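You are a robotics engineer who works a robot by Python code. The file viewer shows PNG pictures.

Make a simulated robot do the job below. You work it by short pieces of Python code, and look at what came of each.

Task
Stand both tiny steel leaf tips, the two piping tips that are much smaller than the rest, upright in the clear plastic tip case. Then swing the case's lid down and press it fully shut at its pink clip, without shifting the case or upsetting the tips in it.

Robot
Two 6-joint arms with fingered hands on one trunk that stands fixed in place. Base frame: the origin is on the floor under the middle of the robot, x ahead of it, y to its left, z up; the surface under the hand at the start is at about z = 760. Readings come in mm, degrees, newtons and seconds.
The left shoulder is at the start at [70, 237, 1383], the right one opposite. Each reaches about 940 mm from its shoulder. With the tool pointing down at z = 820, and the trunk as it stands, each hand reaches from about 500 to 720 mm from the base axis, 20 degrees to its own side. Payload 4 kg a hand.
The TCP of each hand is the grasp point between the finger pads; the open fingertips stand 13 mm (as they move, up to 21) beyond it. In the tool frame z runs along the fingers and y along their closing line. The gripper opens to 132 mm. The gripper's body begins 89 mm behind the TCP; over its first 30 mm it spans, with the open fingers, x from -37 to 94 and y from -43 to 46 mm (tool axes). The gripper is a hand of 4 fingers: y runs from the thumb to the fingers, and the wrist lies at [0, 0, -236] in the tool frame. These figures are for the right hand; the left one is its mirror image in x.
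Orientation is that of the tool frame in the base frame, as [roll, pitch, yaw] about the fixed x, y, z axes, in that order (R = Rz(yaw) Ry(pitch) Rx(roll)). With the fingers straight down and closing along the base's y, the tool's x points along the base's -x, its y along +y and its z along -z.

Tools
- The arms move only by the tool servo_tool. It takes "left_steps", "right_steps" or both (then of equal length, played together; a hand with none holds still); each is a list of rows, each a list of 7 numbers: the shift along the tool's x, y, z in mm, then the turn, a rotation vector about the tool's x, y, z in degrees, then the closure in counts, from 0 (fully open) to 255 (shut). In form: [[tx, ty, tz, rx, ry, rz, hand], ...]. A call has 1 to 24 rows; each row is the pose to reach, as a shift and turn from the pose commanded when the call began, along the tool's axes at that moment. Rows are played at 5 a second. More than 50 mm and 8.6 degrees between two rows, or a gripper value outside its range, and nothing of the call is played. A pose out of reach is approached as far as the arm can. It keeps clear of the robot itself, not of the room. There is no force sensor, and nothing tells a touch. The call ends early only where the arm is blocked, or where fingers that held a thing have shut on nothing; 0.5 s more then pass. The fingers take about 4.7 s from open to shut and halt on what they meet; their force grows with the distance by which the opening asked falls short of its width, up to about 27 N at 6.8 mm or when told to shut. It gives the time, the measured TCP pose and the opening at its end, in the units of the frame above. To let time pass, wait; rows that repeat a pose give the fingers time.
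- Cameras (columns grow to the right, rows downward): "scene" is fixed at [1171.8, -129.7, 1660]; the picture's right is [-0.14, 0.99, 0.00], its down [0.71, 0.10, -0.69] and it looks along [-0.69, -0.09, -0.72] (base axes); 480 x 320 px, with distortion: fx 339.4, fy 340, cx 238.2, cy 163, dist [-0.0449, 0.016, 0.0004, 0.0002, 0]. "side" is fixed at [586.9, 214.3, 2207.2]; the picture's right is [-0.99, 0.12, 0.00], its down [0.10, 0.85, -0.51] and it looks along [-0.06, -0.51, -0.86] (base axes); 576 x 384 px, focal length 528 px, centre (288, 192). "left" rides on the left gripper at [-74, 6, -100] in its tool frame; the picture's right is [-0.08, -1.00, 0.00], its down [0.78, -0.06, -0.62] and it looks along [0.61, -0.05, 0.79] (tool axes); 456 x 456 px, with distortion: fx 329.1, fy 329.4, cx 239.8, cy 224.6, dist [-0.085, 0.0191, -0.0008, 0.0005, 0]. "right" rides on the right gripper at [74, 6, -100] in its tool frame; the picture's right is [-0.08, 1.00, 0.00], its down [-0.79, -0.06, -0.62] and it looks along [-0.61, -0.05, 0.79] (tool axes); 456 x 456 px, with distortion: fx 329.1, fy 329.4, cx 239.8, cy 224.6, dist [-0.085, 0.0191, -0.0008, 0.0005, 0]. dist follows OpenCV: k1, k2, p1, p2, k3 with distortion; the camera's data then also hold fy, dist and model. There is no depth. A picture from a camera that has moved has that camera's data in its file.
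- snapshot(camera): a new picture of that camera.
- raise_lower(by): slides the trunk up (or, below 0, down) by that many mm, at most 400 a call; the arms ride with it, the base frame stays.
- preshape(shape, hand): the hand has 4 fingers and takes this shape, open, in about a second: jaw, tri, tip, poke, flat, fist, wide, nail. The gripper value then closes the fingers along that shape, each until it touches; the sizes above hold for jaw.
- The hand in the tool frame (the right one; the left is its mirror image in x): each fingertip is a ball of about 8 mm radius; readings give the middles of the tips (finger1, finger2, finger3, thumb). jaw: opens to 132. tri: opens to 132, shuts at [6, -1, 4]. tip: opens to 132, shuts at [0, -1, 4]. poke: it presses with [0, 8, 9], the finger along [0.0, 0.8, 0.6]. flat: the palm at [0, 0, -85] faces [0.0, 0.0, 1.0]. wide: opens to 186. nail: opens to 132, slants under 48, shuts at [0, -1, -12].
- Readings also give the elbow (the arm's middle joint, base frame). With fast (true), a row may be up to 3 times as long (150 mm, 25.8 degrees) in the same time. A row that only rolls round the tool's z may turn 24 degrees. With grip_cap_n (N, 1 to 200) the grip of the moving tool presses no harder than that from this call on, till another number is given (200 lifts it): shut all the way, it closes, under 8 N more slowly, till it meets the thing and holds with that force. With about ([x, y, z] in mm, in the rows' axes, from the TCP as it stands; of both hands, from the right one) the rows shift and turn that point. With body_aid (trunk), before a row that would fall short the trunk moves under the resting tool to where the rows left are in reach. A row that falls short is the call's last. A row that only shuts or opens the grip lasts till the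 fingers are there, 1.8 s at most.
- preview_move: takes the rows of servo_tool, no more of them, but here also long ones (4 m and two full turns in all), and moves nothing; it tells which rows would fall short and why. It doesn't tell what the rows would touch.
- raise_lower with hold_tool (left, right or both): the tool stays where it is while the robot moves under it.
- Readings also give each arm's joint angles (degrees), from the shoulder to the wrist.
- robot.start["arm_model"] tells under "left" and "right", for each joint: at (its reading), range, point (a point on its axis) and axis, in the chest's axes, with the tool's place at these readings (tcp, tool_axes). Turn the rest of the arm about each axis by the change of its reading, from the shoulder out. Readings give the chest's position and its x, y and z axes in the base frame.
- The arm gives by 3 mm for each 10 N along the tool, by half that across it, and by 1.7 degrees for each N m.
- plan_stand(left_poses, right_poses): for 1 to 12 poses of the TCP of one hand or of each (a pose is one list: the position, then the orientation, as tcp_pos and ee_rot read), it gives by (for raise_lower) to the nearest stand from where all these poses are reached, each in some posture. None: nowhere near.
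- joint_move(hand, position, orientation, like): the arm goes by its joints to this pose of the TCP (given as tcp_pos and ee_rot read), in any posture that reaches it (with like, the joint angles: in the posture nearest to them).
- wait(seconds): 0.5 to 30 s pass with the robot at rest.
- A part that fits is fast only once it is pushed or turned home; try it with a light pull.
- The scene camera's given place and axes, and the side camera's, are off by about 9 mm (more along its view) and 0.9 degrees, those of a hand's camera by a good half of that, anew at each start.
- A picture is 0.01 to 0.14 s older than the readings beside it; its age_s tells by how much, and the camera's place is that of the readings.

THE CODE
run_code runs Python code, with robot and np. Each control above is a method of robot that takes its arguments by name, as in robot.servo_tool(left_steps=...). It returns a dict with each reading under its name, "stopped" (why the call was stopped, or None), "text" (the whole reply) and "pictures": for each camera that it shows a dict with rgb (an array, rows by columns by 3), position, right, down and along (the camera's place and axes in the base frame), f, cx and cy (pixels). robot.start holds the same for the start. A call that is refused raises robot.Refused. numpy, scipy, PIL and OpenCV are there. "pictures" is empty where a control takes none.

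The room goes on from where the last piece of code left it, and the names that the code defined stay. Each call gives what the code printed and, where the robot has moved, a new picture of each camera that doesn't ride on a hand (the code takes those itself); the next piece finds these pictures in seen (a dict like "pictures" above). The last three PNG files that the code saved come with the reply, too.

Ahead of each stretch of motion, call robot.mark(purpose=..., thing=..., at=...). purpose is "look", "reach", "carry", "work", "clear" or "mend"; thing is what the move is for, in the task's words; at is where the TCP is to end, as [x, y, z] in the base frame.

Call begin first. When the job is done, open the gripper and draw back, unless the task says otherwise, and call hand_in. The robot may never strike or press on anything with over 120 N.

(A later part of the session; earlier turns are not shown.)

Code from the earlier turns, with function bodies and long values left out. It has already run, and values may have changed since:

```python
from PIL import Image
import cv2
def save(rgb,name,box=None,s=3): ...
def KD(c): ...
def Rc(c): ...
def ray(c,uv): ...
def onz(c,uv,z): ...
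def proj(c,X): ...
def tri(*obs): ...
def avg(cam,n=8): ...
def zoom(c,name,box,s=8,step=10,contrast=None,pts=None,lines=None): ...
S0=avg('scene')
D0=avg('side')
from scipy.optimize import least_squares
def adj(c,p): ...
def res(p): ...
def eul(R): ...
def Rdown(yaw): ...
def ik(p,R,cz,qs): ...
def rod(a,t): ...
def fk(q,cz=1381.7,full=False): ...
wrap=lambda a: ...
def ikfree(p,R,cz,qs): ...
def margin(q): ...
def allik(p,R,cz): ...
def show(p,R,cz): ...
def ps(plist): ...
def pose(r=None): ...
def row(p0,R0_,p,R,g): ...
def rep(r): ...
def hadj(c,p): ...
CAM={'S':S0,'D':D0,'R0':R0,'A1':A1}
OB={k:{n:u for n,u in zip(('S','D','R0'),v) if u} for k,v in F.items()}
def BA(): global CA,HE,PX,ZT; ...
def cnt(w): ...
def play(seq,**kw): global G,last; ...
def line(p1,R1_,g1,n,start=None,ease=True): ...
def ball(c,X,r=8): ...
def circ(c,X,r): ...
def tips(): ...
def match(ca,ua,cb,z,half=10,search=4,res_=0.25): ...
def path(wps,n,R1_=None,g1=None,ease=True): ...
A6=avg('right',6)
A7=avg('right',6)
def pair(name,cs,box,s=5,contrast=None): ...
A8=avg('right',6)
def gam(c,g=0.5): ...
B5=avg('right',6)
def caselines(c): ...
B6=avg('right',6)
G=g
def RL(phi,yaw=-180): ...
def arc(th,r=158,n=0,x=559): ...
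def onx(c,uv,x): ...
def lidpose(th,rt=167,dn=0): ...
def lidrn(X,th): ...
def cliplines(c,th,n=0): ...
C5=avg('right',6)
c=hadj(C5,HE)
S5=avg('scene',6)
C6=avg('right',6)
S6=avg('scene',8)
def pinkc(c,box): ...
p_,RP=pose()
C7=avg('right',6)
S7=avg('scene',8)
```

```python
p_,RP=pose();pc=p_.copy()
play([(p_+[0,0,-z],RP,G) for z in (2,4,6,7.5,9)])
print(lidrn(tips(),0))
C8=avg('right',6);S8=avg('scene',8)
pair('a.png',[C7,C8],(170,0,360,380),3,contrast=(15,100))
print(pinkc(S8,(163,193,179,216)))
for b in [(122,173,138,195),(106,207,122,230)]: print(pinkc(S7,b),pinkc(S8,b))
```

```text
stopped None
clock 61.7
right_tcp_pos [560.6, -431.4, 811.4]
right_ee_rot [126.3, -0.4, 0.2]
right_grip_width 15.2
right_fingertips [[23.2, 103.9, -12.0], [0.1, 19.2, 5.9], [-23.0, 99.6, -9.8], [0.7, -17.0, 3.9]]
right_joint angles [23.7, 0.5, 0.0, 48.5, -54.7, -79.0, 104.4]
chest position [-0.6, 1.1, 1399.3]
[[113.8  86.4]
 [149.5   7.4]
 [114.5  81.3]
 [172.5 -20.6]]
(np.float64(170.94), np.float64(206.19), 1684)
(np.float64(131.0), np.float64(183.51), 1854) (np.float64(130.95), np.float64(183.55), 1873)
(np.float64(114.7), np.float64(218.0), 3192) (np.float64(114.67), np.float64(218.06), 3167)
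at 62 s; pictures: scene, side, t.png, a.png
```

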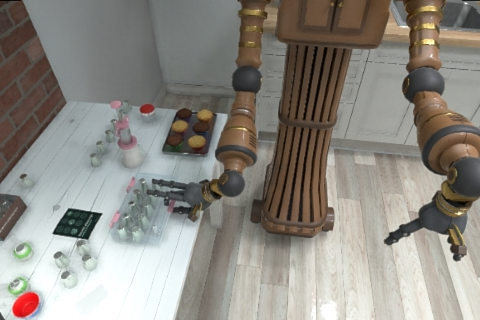

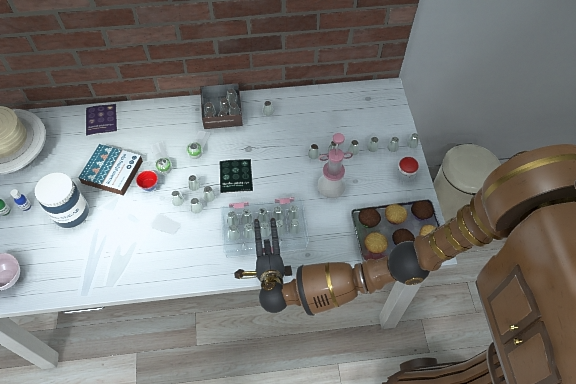

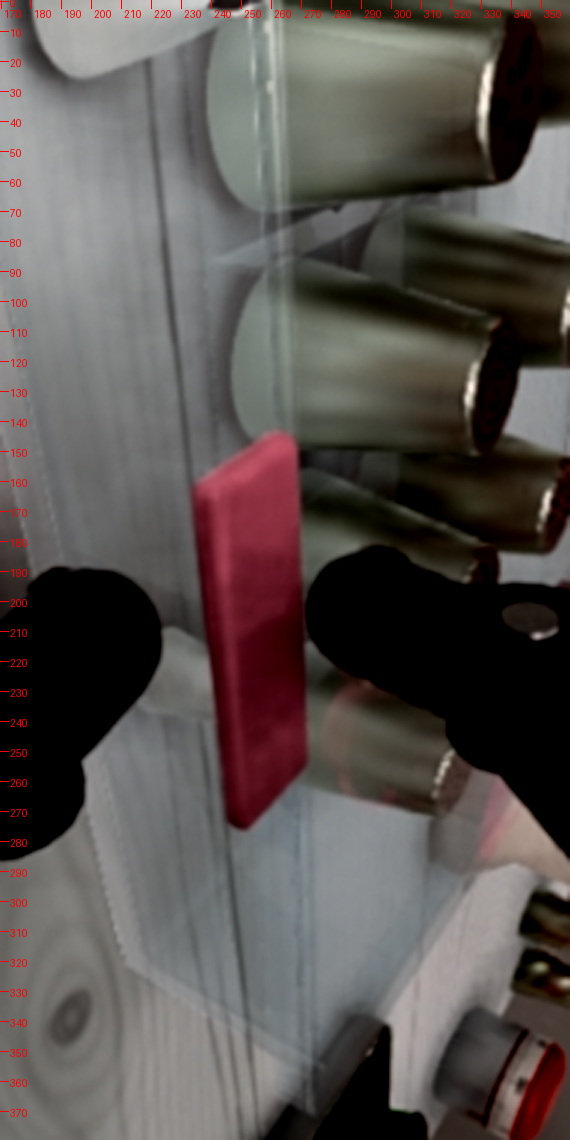

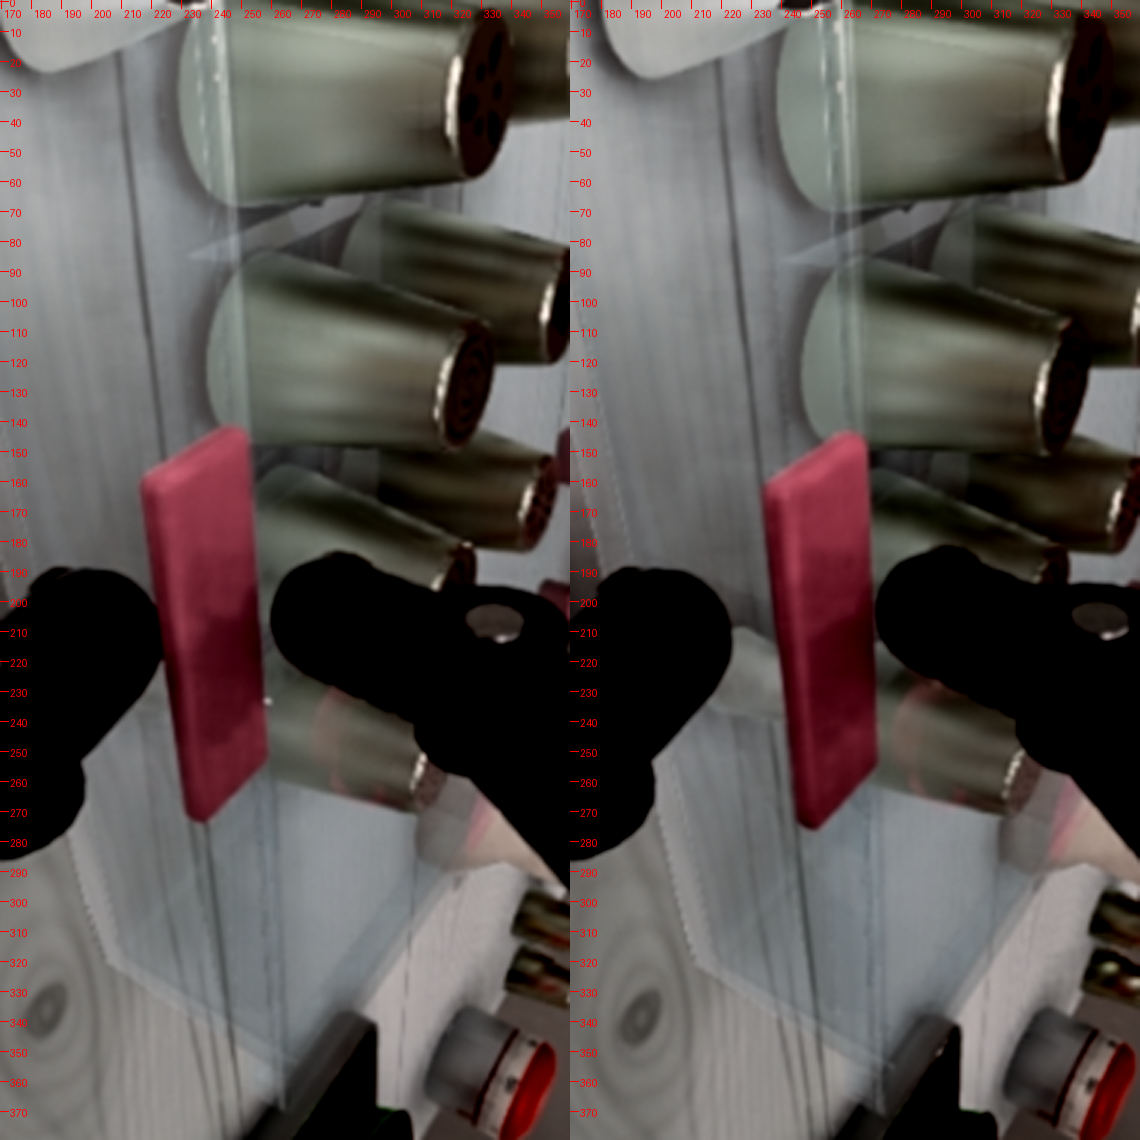

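```python
C8=avg('right',20)
zoom(C8,'a.png',(190,250,350,400),7,10,contrast=(22,90))
zoom(C8,'b.png',(290,0,456,220),5,10)
zoom(C8,'c.png',(220,0,300,170),7,10,contrast=(20,100))
```

```text
at 62 s; pictures: a.png, b.png, c.png
```

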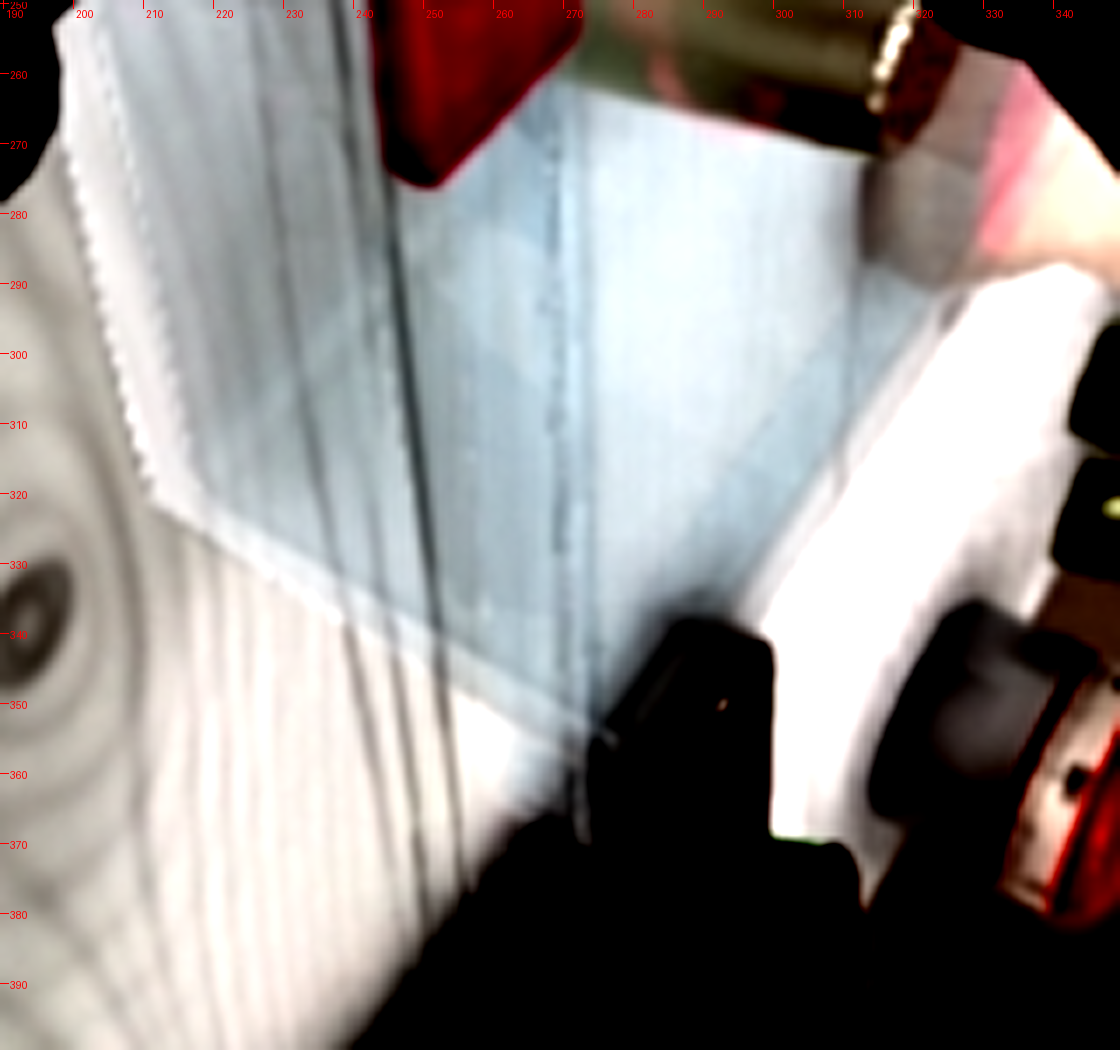

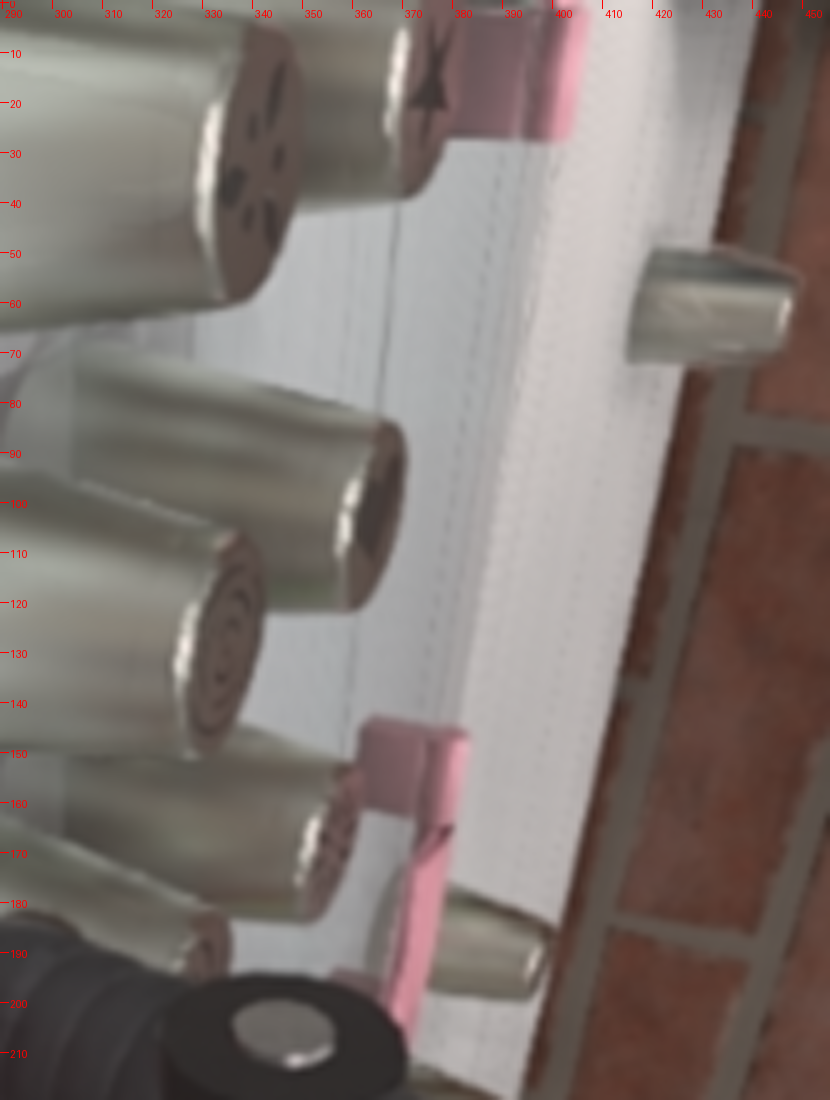

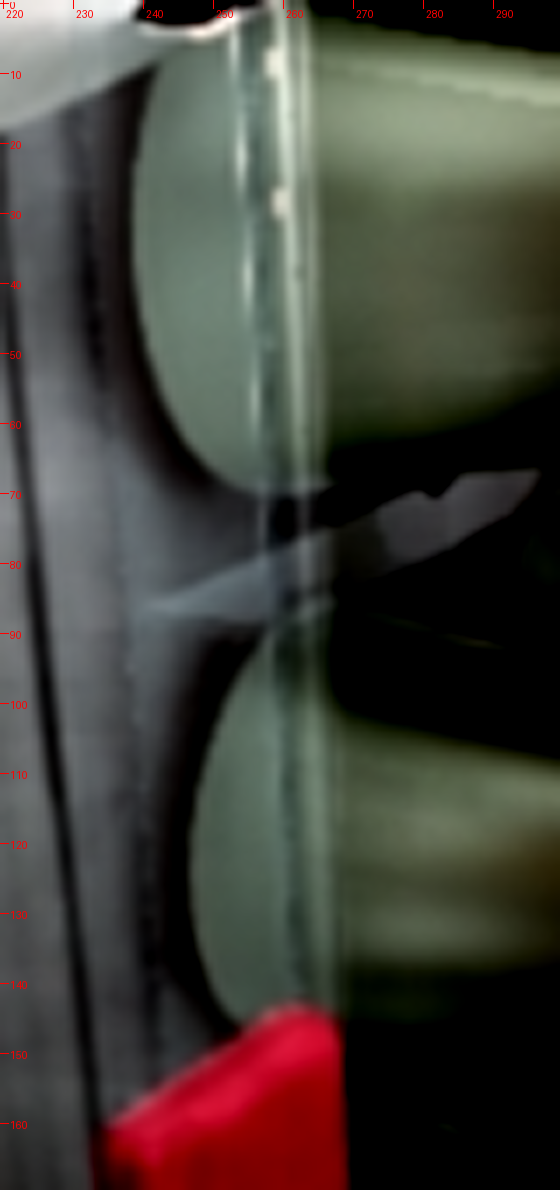

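```python
CAM['C8']=C8
for k,u in {'knotA':(193.5,338),'hR':(379.5,146),'star':(376,16),'heart':(365,102),'b01':(356.5,168)}.items():OB[k]['C8']=u
BA();c=CA['C8'];H=(PX['hL']+PX['hR'])/2;print('hinge',H,PX['clipA'],PX['clipC'])
xa,xb=PX['clipA'][0],PX['clipC'][0]
def fitline(ua,ub):
    s=least_squares(lambda v:np.r_[proj(c,[xa,v[0],v[1]])[0]-ua,proj(c,[xb,v[0],v[1]])[0]-ub],[-440,815]);return s.x,s.fun
print('root top',fitline((267.5,146),(272,254)));print('end top',fitline((239.5,165),(251.5,276)));print('end bot',fitline((234,161),(245,274)))
def xline(y,z,x0=434,x1=640): return proj(c,[[x,y,z] for x in np.linspace(x0,x1,30)])
def yline(x,z): return proj(c,[[x,y,z] for y in np.linspace(-444,-594,20)])
for n,u,x in [('skirt bottom corner',(262,363),434.5),('lid top corner',(273.5,370),434.5),('rim corner',(276,355),438),('side skirt bottom',(287,324),435),('side skirt bottom',(310,294),435),('rim side',(297,333),438),('rim side',(322,294),438),('lid side',(300,335),434.5),('lid side',(326,295),434.5),('case corner',(211,322),439)]:
    print(n,onx(c,u,x))
# front rim from two earlier views
def rimfit(obs):
    def f(v):
        r=[]
        for cc,u in obs:
            L=proj(cc,[[x,v[0],v[1]] for x in np.linspace(cc['position'][0]-40,cc['position'][0]+60,50)]);r.append(np.interp(u[0],L[:,0],L[:,1])-u[1])
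        return r
    s=least_squares(f,[-447,812]);return s.x,s.fun
print('rim',rimfit([(CA['A5'],(240,112.5)),(hadj(A6,HE),(240,175.5)),(hadj(A7,HE),(240,205)),(hadj(A8,HE),(240,119.5)),(hadj(B5,HE),(230,114)),(hadj(B6,HE),(238,206.3))]))
zoom(C8,'a.png',(190,250,350,400),7,10,contrast=(2,100),lines=[xline(-443,816.5),yline(434.5,816.5),yline(434.5,807)])
```

```text
cost 52.7 HE [-0.5, 0.16, 2.95, 0.16, -0.22, 0.24] [0.5 0.5 0.9 0.1 0.1 0.1] ZT 760.2 0.9
hinge [ 490.1 -597.   815.3] [ 584.4 -641.8  979.9] [ 534.8 -641.5  979.6]
root top (array([-440.9,  816.7]), array([ 0.4, -1.6, -0.5,  1.3]))
end top (array([-425.8,  816.4]), array([ 0.7, -1.8, -1. ,  1.5]))
end bot (array([-426.2,  813.7]), array([-0.3, -0.3,  0.4,  0.2]))
skirt bottom corner [ 434.5 -442.7  806.1]
lid top corner [ 434.5 -442.7  814.7]
rim corner [ 438.  -450.6  811.6]
side skirt bottom [ 435.  -476.4  804.7]
side skirt bottom [ 435.  -508.8  805.7]
rim side [ 438.  -471.9  814.9]
rim side [ 438.  -511.   814.2]
lid side [ 434.5 -473.7  816.3]
lid side [ 434.5 -514.5  816.1]
case corner [ 439.  -446.7  761. ]
rim (array([-444.5,  815.7]), array([-0.4,  4.9, -1.5, -2.5,  0.9, -1.8]))
at 62 s; pictures: a.png
```

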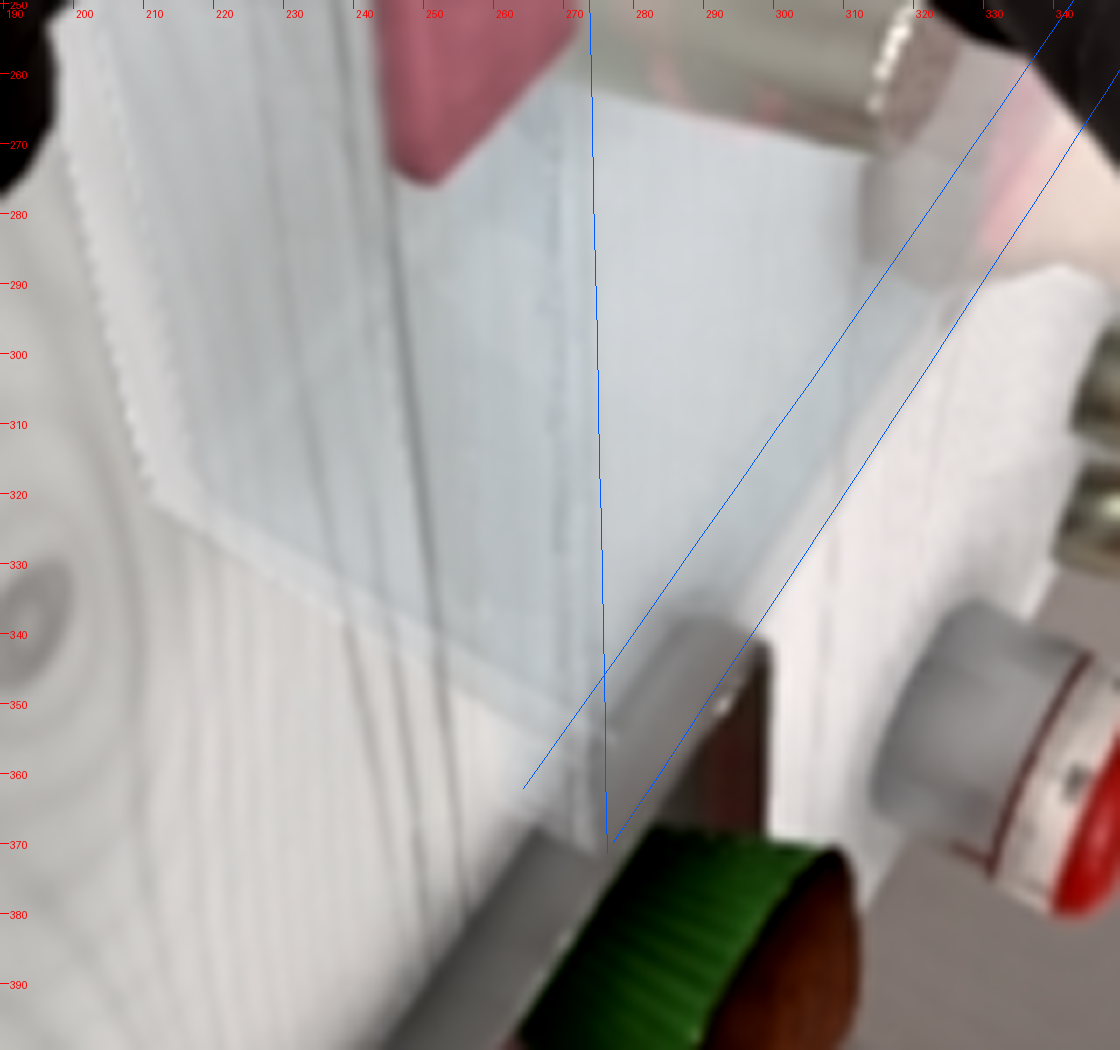

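```python
robot.mark(purpose='work',thing="press the lid shut at its pink clip",at=[559.5,-426,811])
p_,RP=pose()
play([(p_+[0,y,z],RP,G) for y,z in ((0,6),(1,11),(7,11.5),(8,8.5),(8,5.5),(8,3.5))])
print(lidrn(tips(),0))
C9=avg('right',8);S9=avg('scene',8)
pair('a.png',[C8,C9],(170,0,360,380),3)
print(pinkc(S9,(163,193,179,216)))
for b in [(122,173,138,195),(106,207,122,230)]: print(pinkc(S7,b),pinkc(S9,b))
zoom(S9,'b.png',(90,160,220,260),8)
```

```text
stopped None
clock 63.3
right_tcp_pos [559.3, -424.6, 815.4]
right_ee_rot [126.5, -0.2, 0.3]
right_grip_width 14.2
right_fingertips [[23.2, 103.9, -12.0], [-0.5, 14.6, 5.4], [-23.0, 99.6, -9.8], [0.7, -17.0, 3.9]]
right_joint angles [23.4, -0.1, 0.0, 49.7, -54.9, -79.8, 103.8]
chest position [-0.4, 1.2, 1399.3]
[[120.4  90.1]
 [159.4   7.9]
 [120.9  85.2]
 [179.4 -16.6]]
(np.float64(170.96), np.float64(206.99), 1182)
(np.float64(131.0), np.float64(183.51), 1854) (np.float64(130.95), np.float64(183.54), 1877)
(np.float64(114.7), np.float64(218.0), 3192) (np.float64(114.69), np.float64(217.97), 3207)
at 63 s; pictures: scene, side, t.png, a.png, b.png
```

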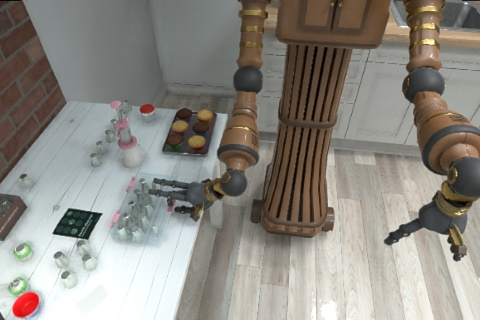

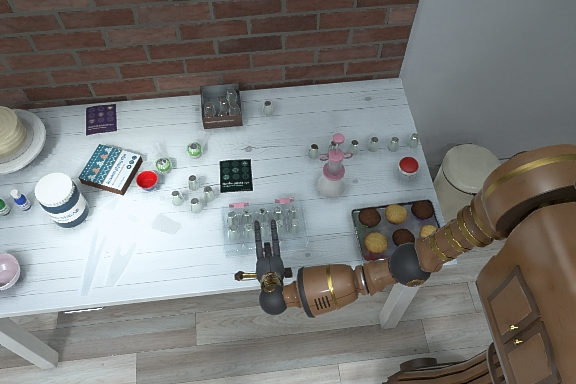

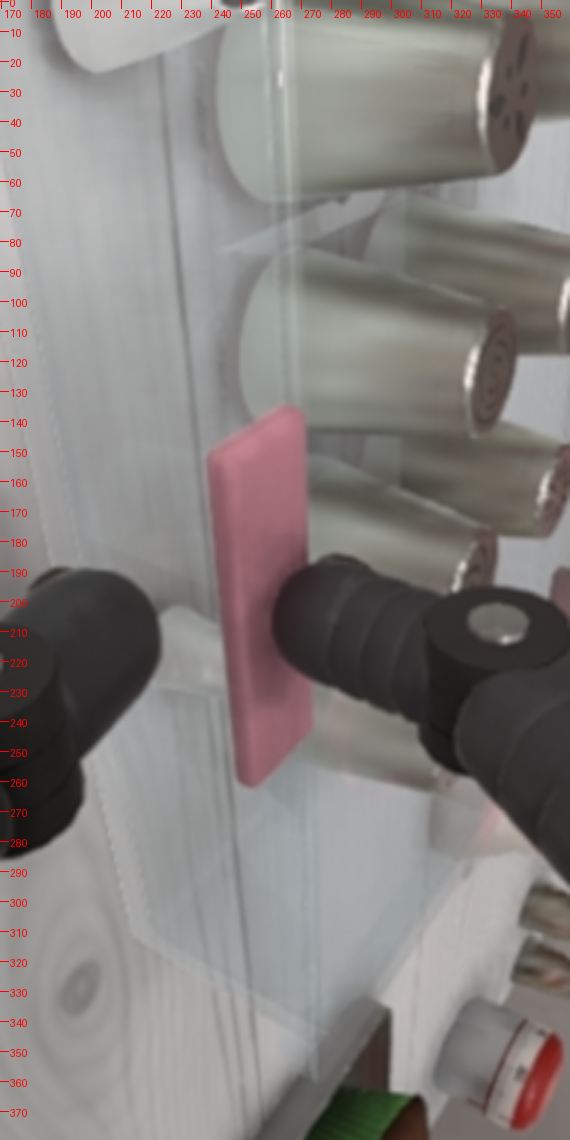

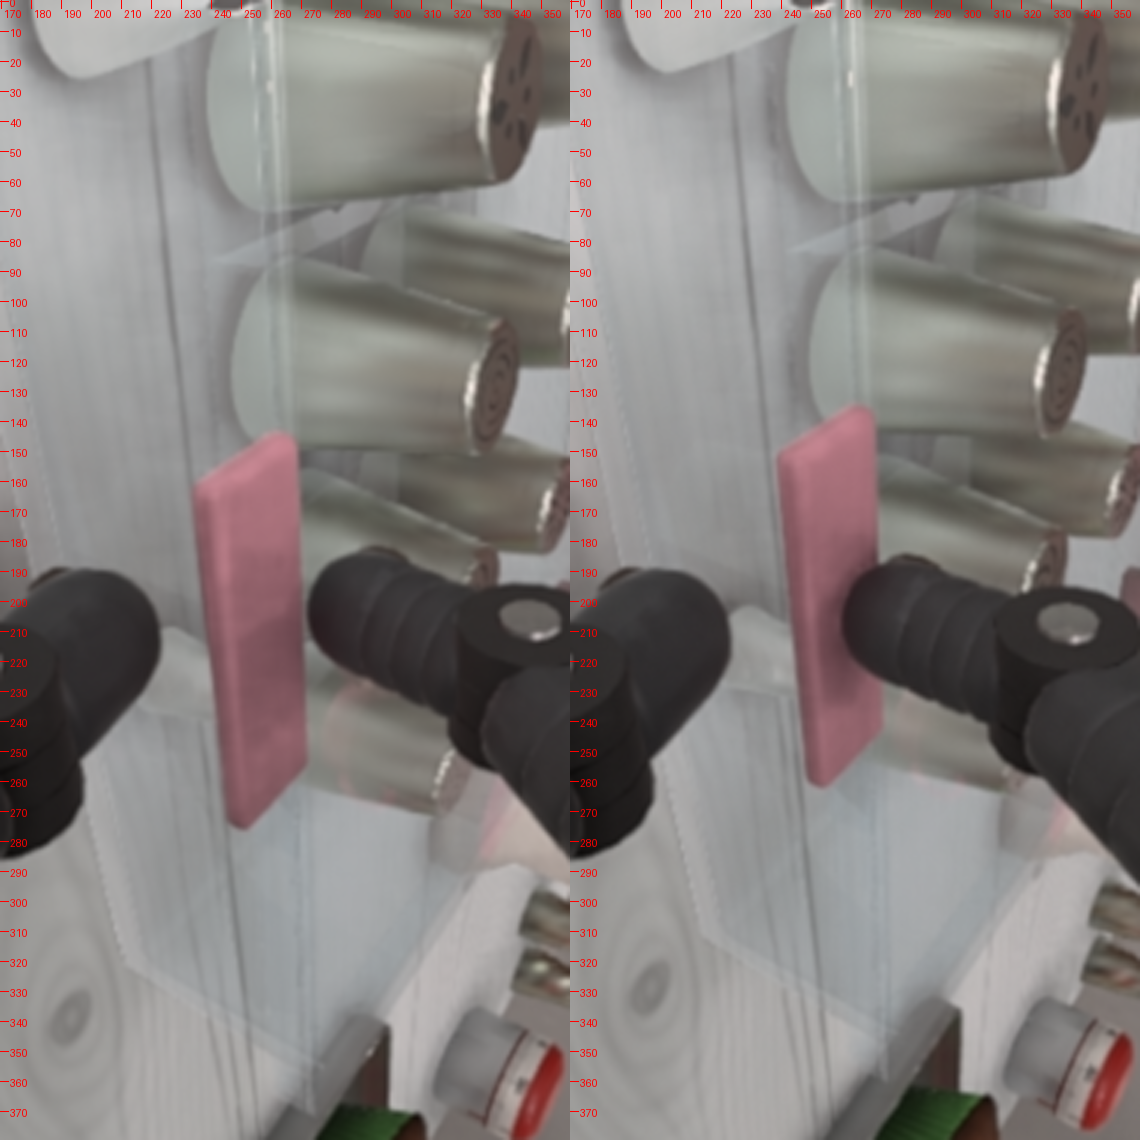

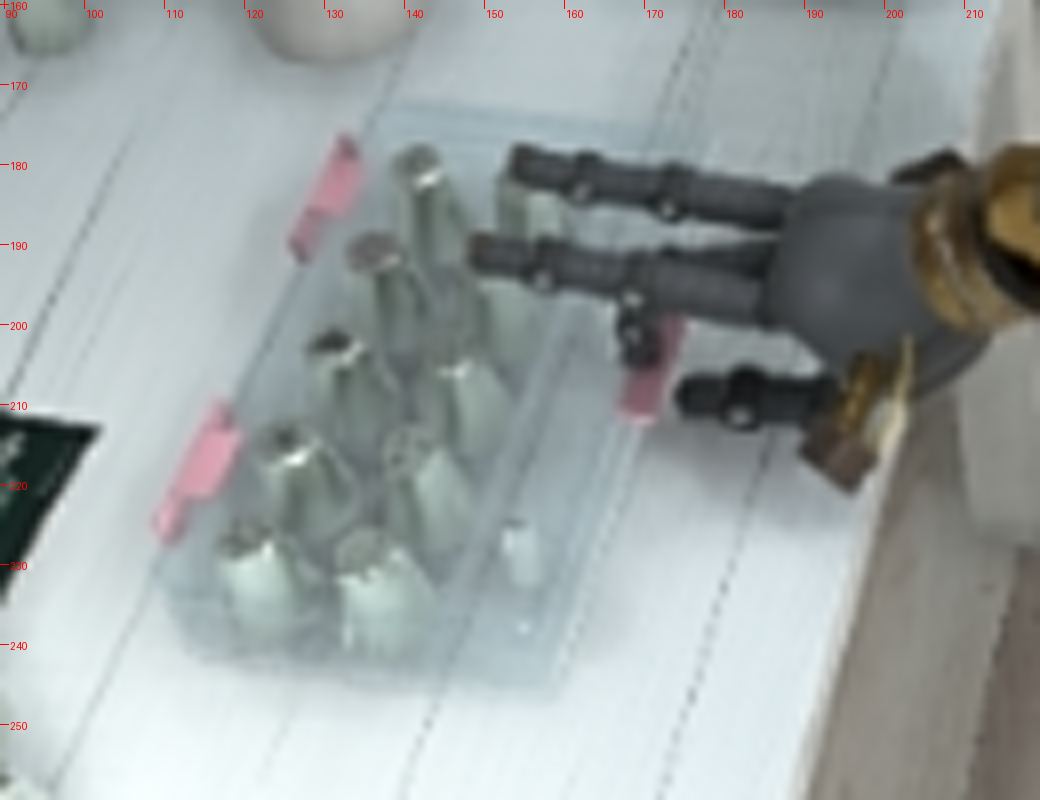

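```python
p_,RP=pose()
play([(p_+[0,-0.5,-1.5],RP,G),(p_+[0,-0.8,-2.5],RP,G)])
print(lidrn(tips(),0))
Sx=avg('scene',8)
for b in [(122,173,138,195),(106,207,122,230)]: print(pinkc(S7,b),pinkc(Sx,b))
robot.mark(purpose='clear',thing="the shut tip case",at=[559,-385,950])
p_,RP=pose()
sq=[(p_+[0,y,z],RP,G) for y,z in ((0.5,5),(4,10),(14,15))]
sq+=line([559,-385,950],RL(25),0,20,start=sq[-1],ease=False)
assert 'every row' in robot.preview_move(right_steps=[row(p_,RP,p,R,int(g)) for p,R,g in sq])['text']
play(sq)
E=avg('right',8);SE=avg('scene',10);DE=avg('side',10)
print('clip',pinkc(S7,(163,193,179,216)),pinkc(SE,(163,193,179,216)))
c=hadj(E,HE)
zoom(E,'a.png',(0,0,456,456),2,50,lines=[cliplines(c,0,0)])
ims=[]
for cc,box in ((S0,(90,150,210,270)),(SE,(90,150,210,270)),(D0,(200,170,320,290)),(DE,(200,170,320,290))):
    ims.append(cv2.resize(np.clip(cc['rgb'],0,255).astype(np.uint8)[box[1]:box[3],box[0]:box[2]],None,fx=5,fy=5,interpolation=cv2.INTER_CUBIC))
Image.fromarray(np.vstack([np.hstack(ims[:2]),np.hstack(ims[2:])])).save('b.png')
```

```text
stopped None
clock 63.9
right_tcp_pos [559.1, -423.0, 813.4]
right_ee_rot [126.2, -0.3, 0.2]
right_grip_width 14.0
right_fingertips [[23.2, 103.9, -12.0], [0.8, 15.9, 5.3], [-23.2, 100.9, -10.2], [0.7, -17.0, 3.9]]
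right_joint angles [23.7, -0.2, 0.0, 48.8, -55.2, -79.6, 104.4]
chest position [-1.9, 2.1, 1400.6]
[[122.4  88.5]
 [160.3   7.1]
 [122.6  84.7]
 [180.9 -18.6]]
(np.float64(131.0), np.float64(183.51), 1854) (np.float64(130.93), np.float64(183.57), 1917)
(np.float64(114.7), np.float64(218.0), 3192) (np.float64(114.67), np.float64(218.0), 3178)
stopped None
clock 69.0
right_tcp_pos [559.7, -390.2, 944.4]
right_ee_rot [155.4, 0.7, 0.1]
right_grip_width 131.7
right_fingertips [[23.2, 103.9, -12.0], [0.6, 73.5, 4.3], [-22.6, 100.6, -11.2], [-0.3, -76.0, 4.0]]
right_joint angles [21.2, 7.8, 0.0, 87.1, -18.2, -107.0, 81.4]
chest position [-0.1, -0.4, 1399.3]
clip (np.float64(171.03), np.float64(206.21), 1827) (np.float64(170.79), np.float64(206.07), 2290)
at 69 s; pictures: scene, side, a.png, b.png
```

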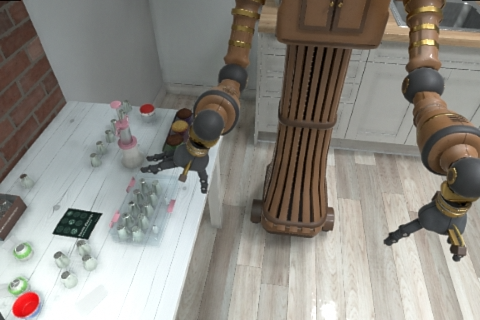

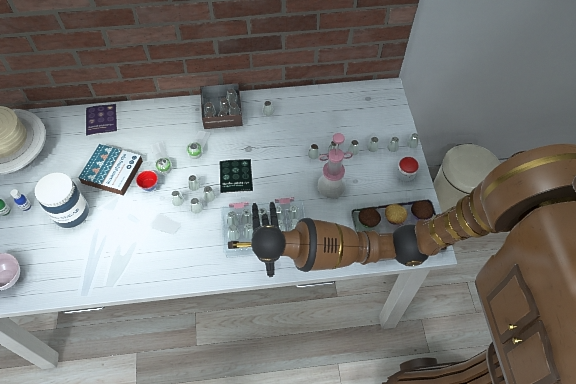

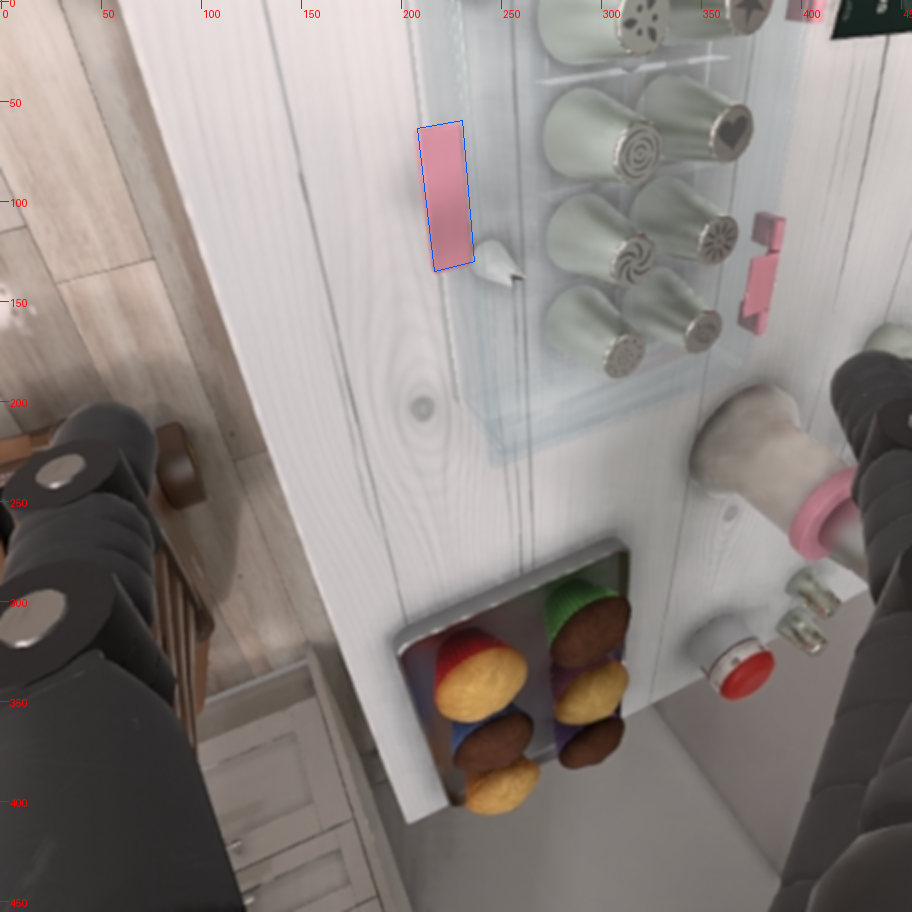

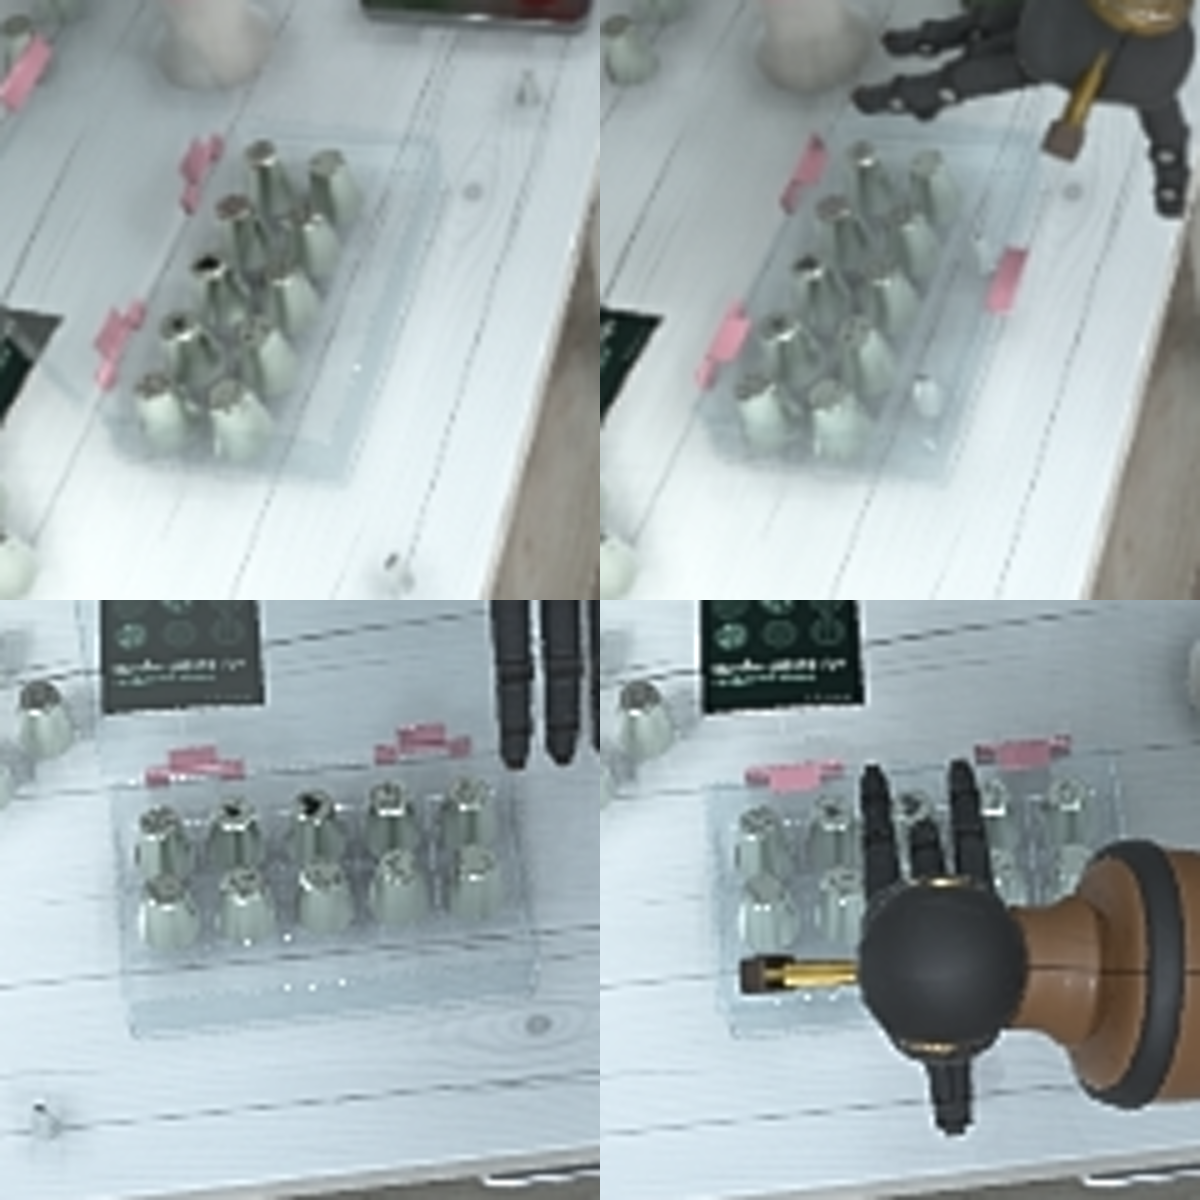

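Request:
hand_in()

```text
Handed in.
```

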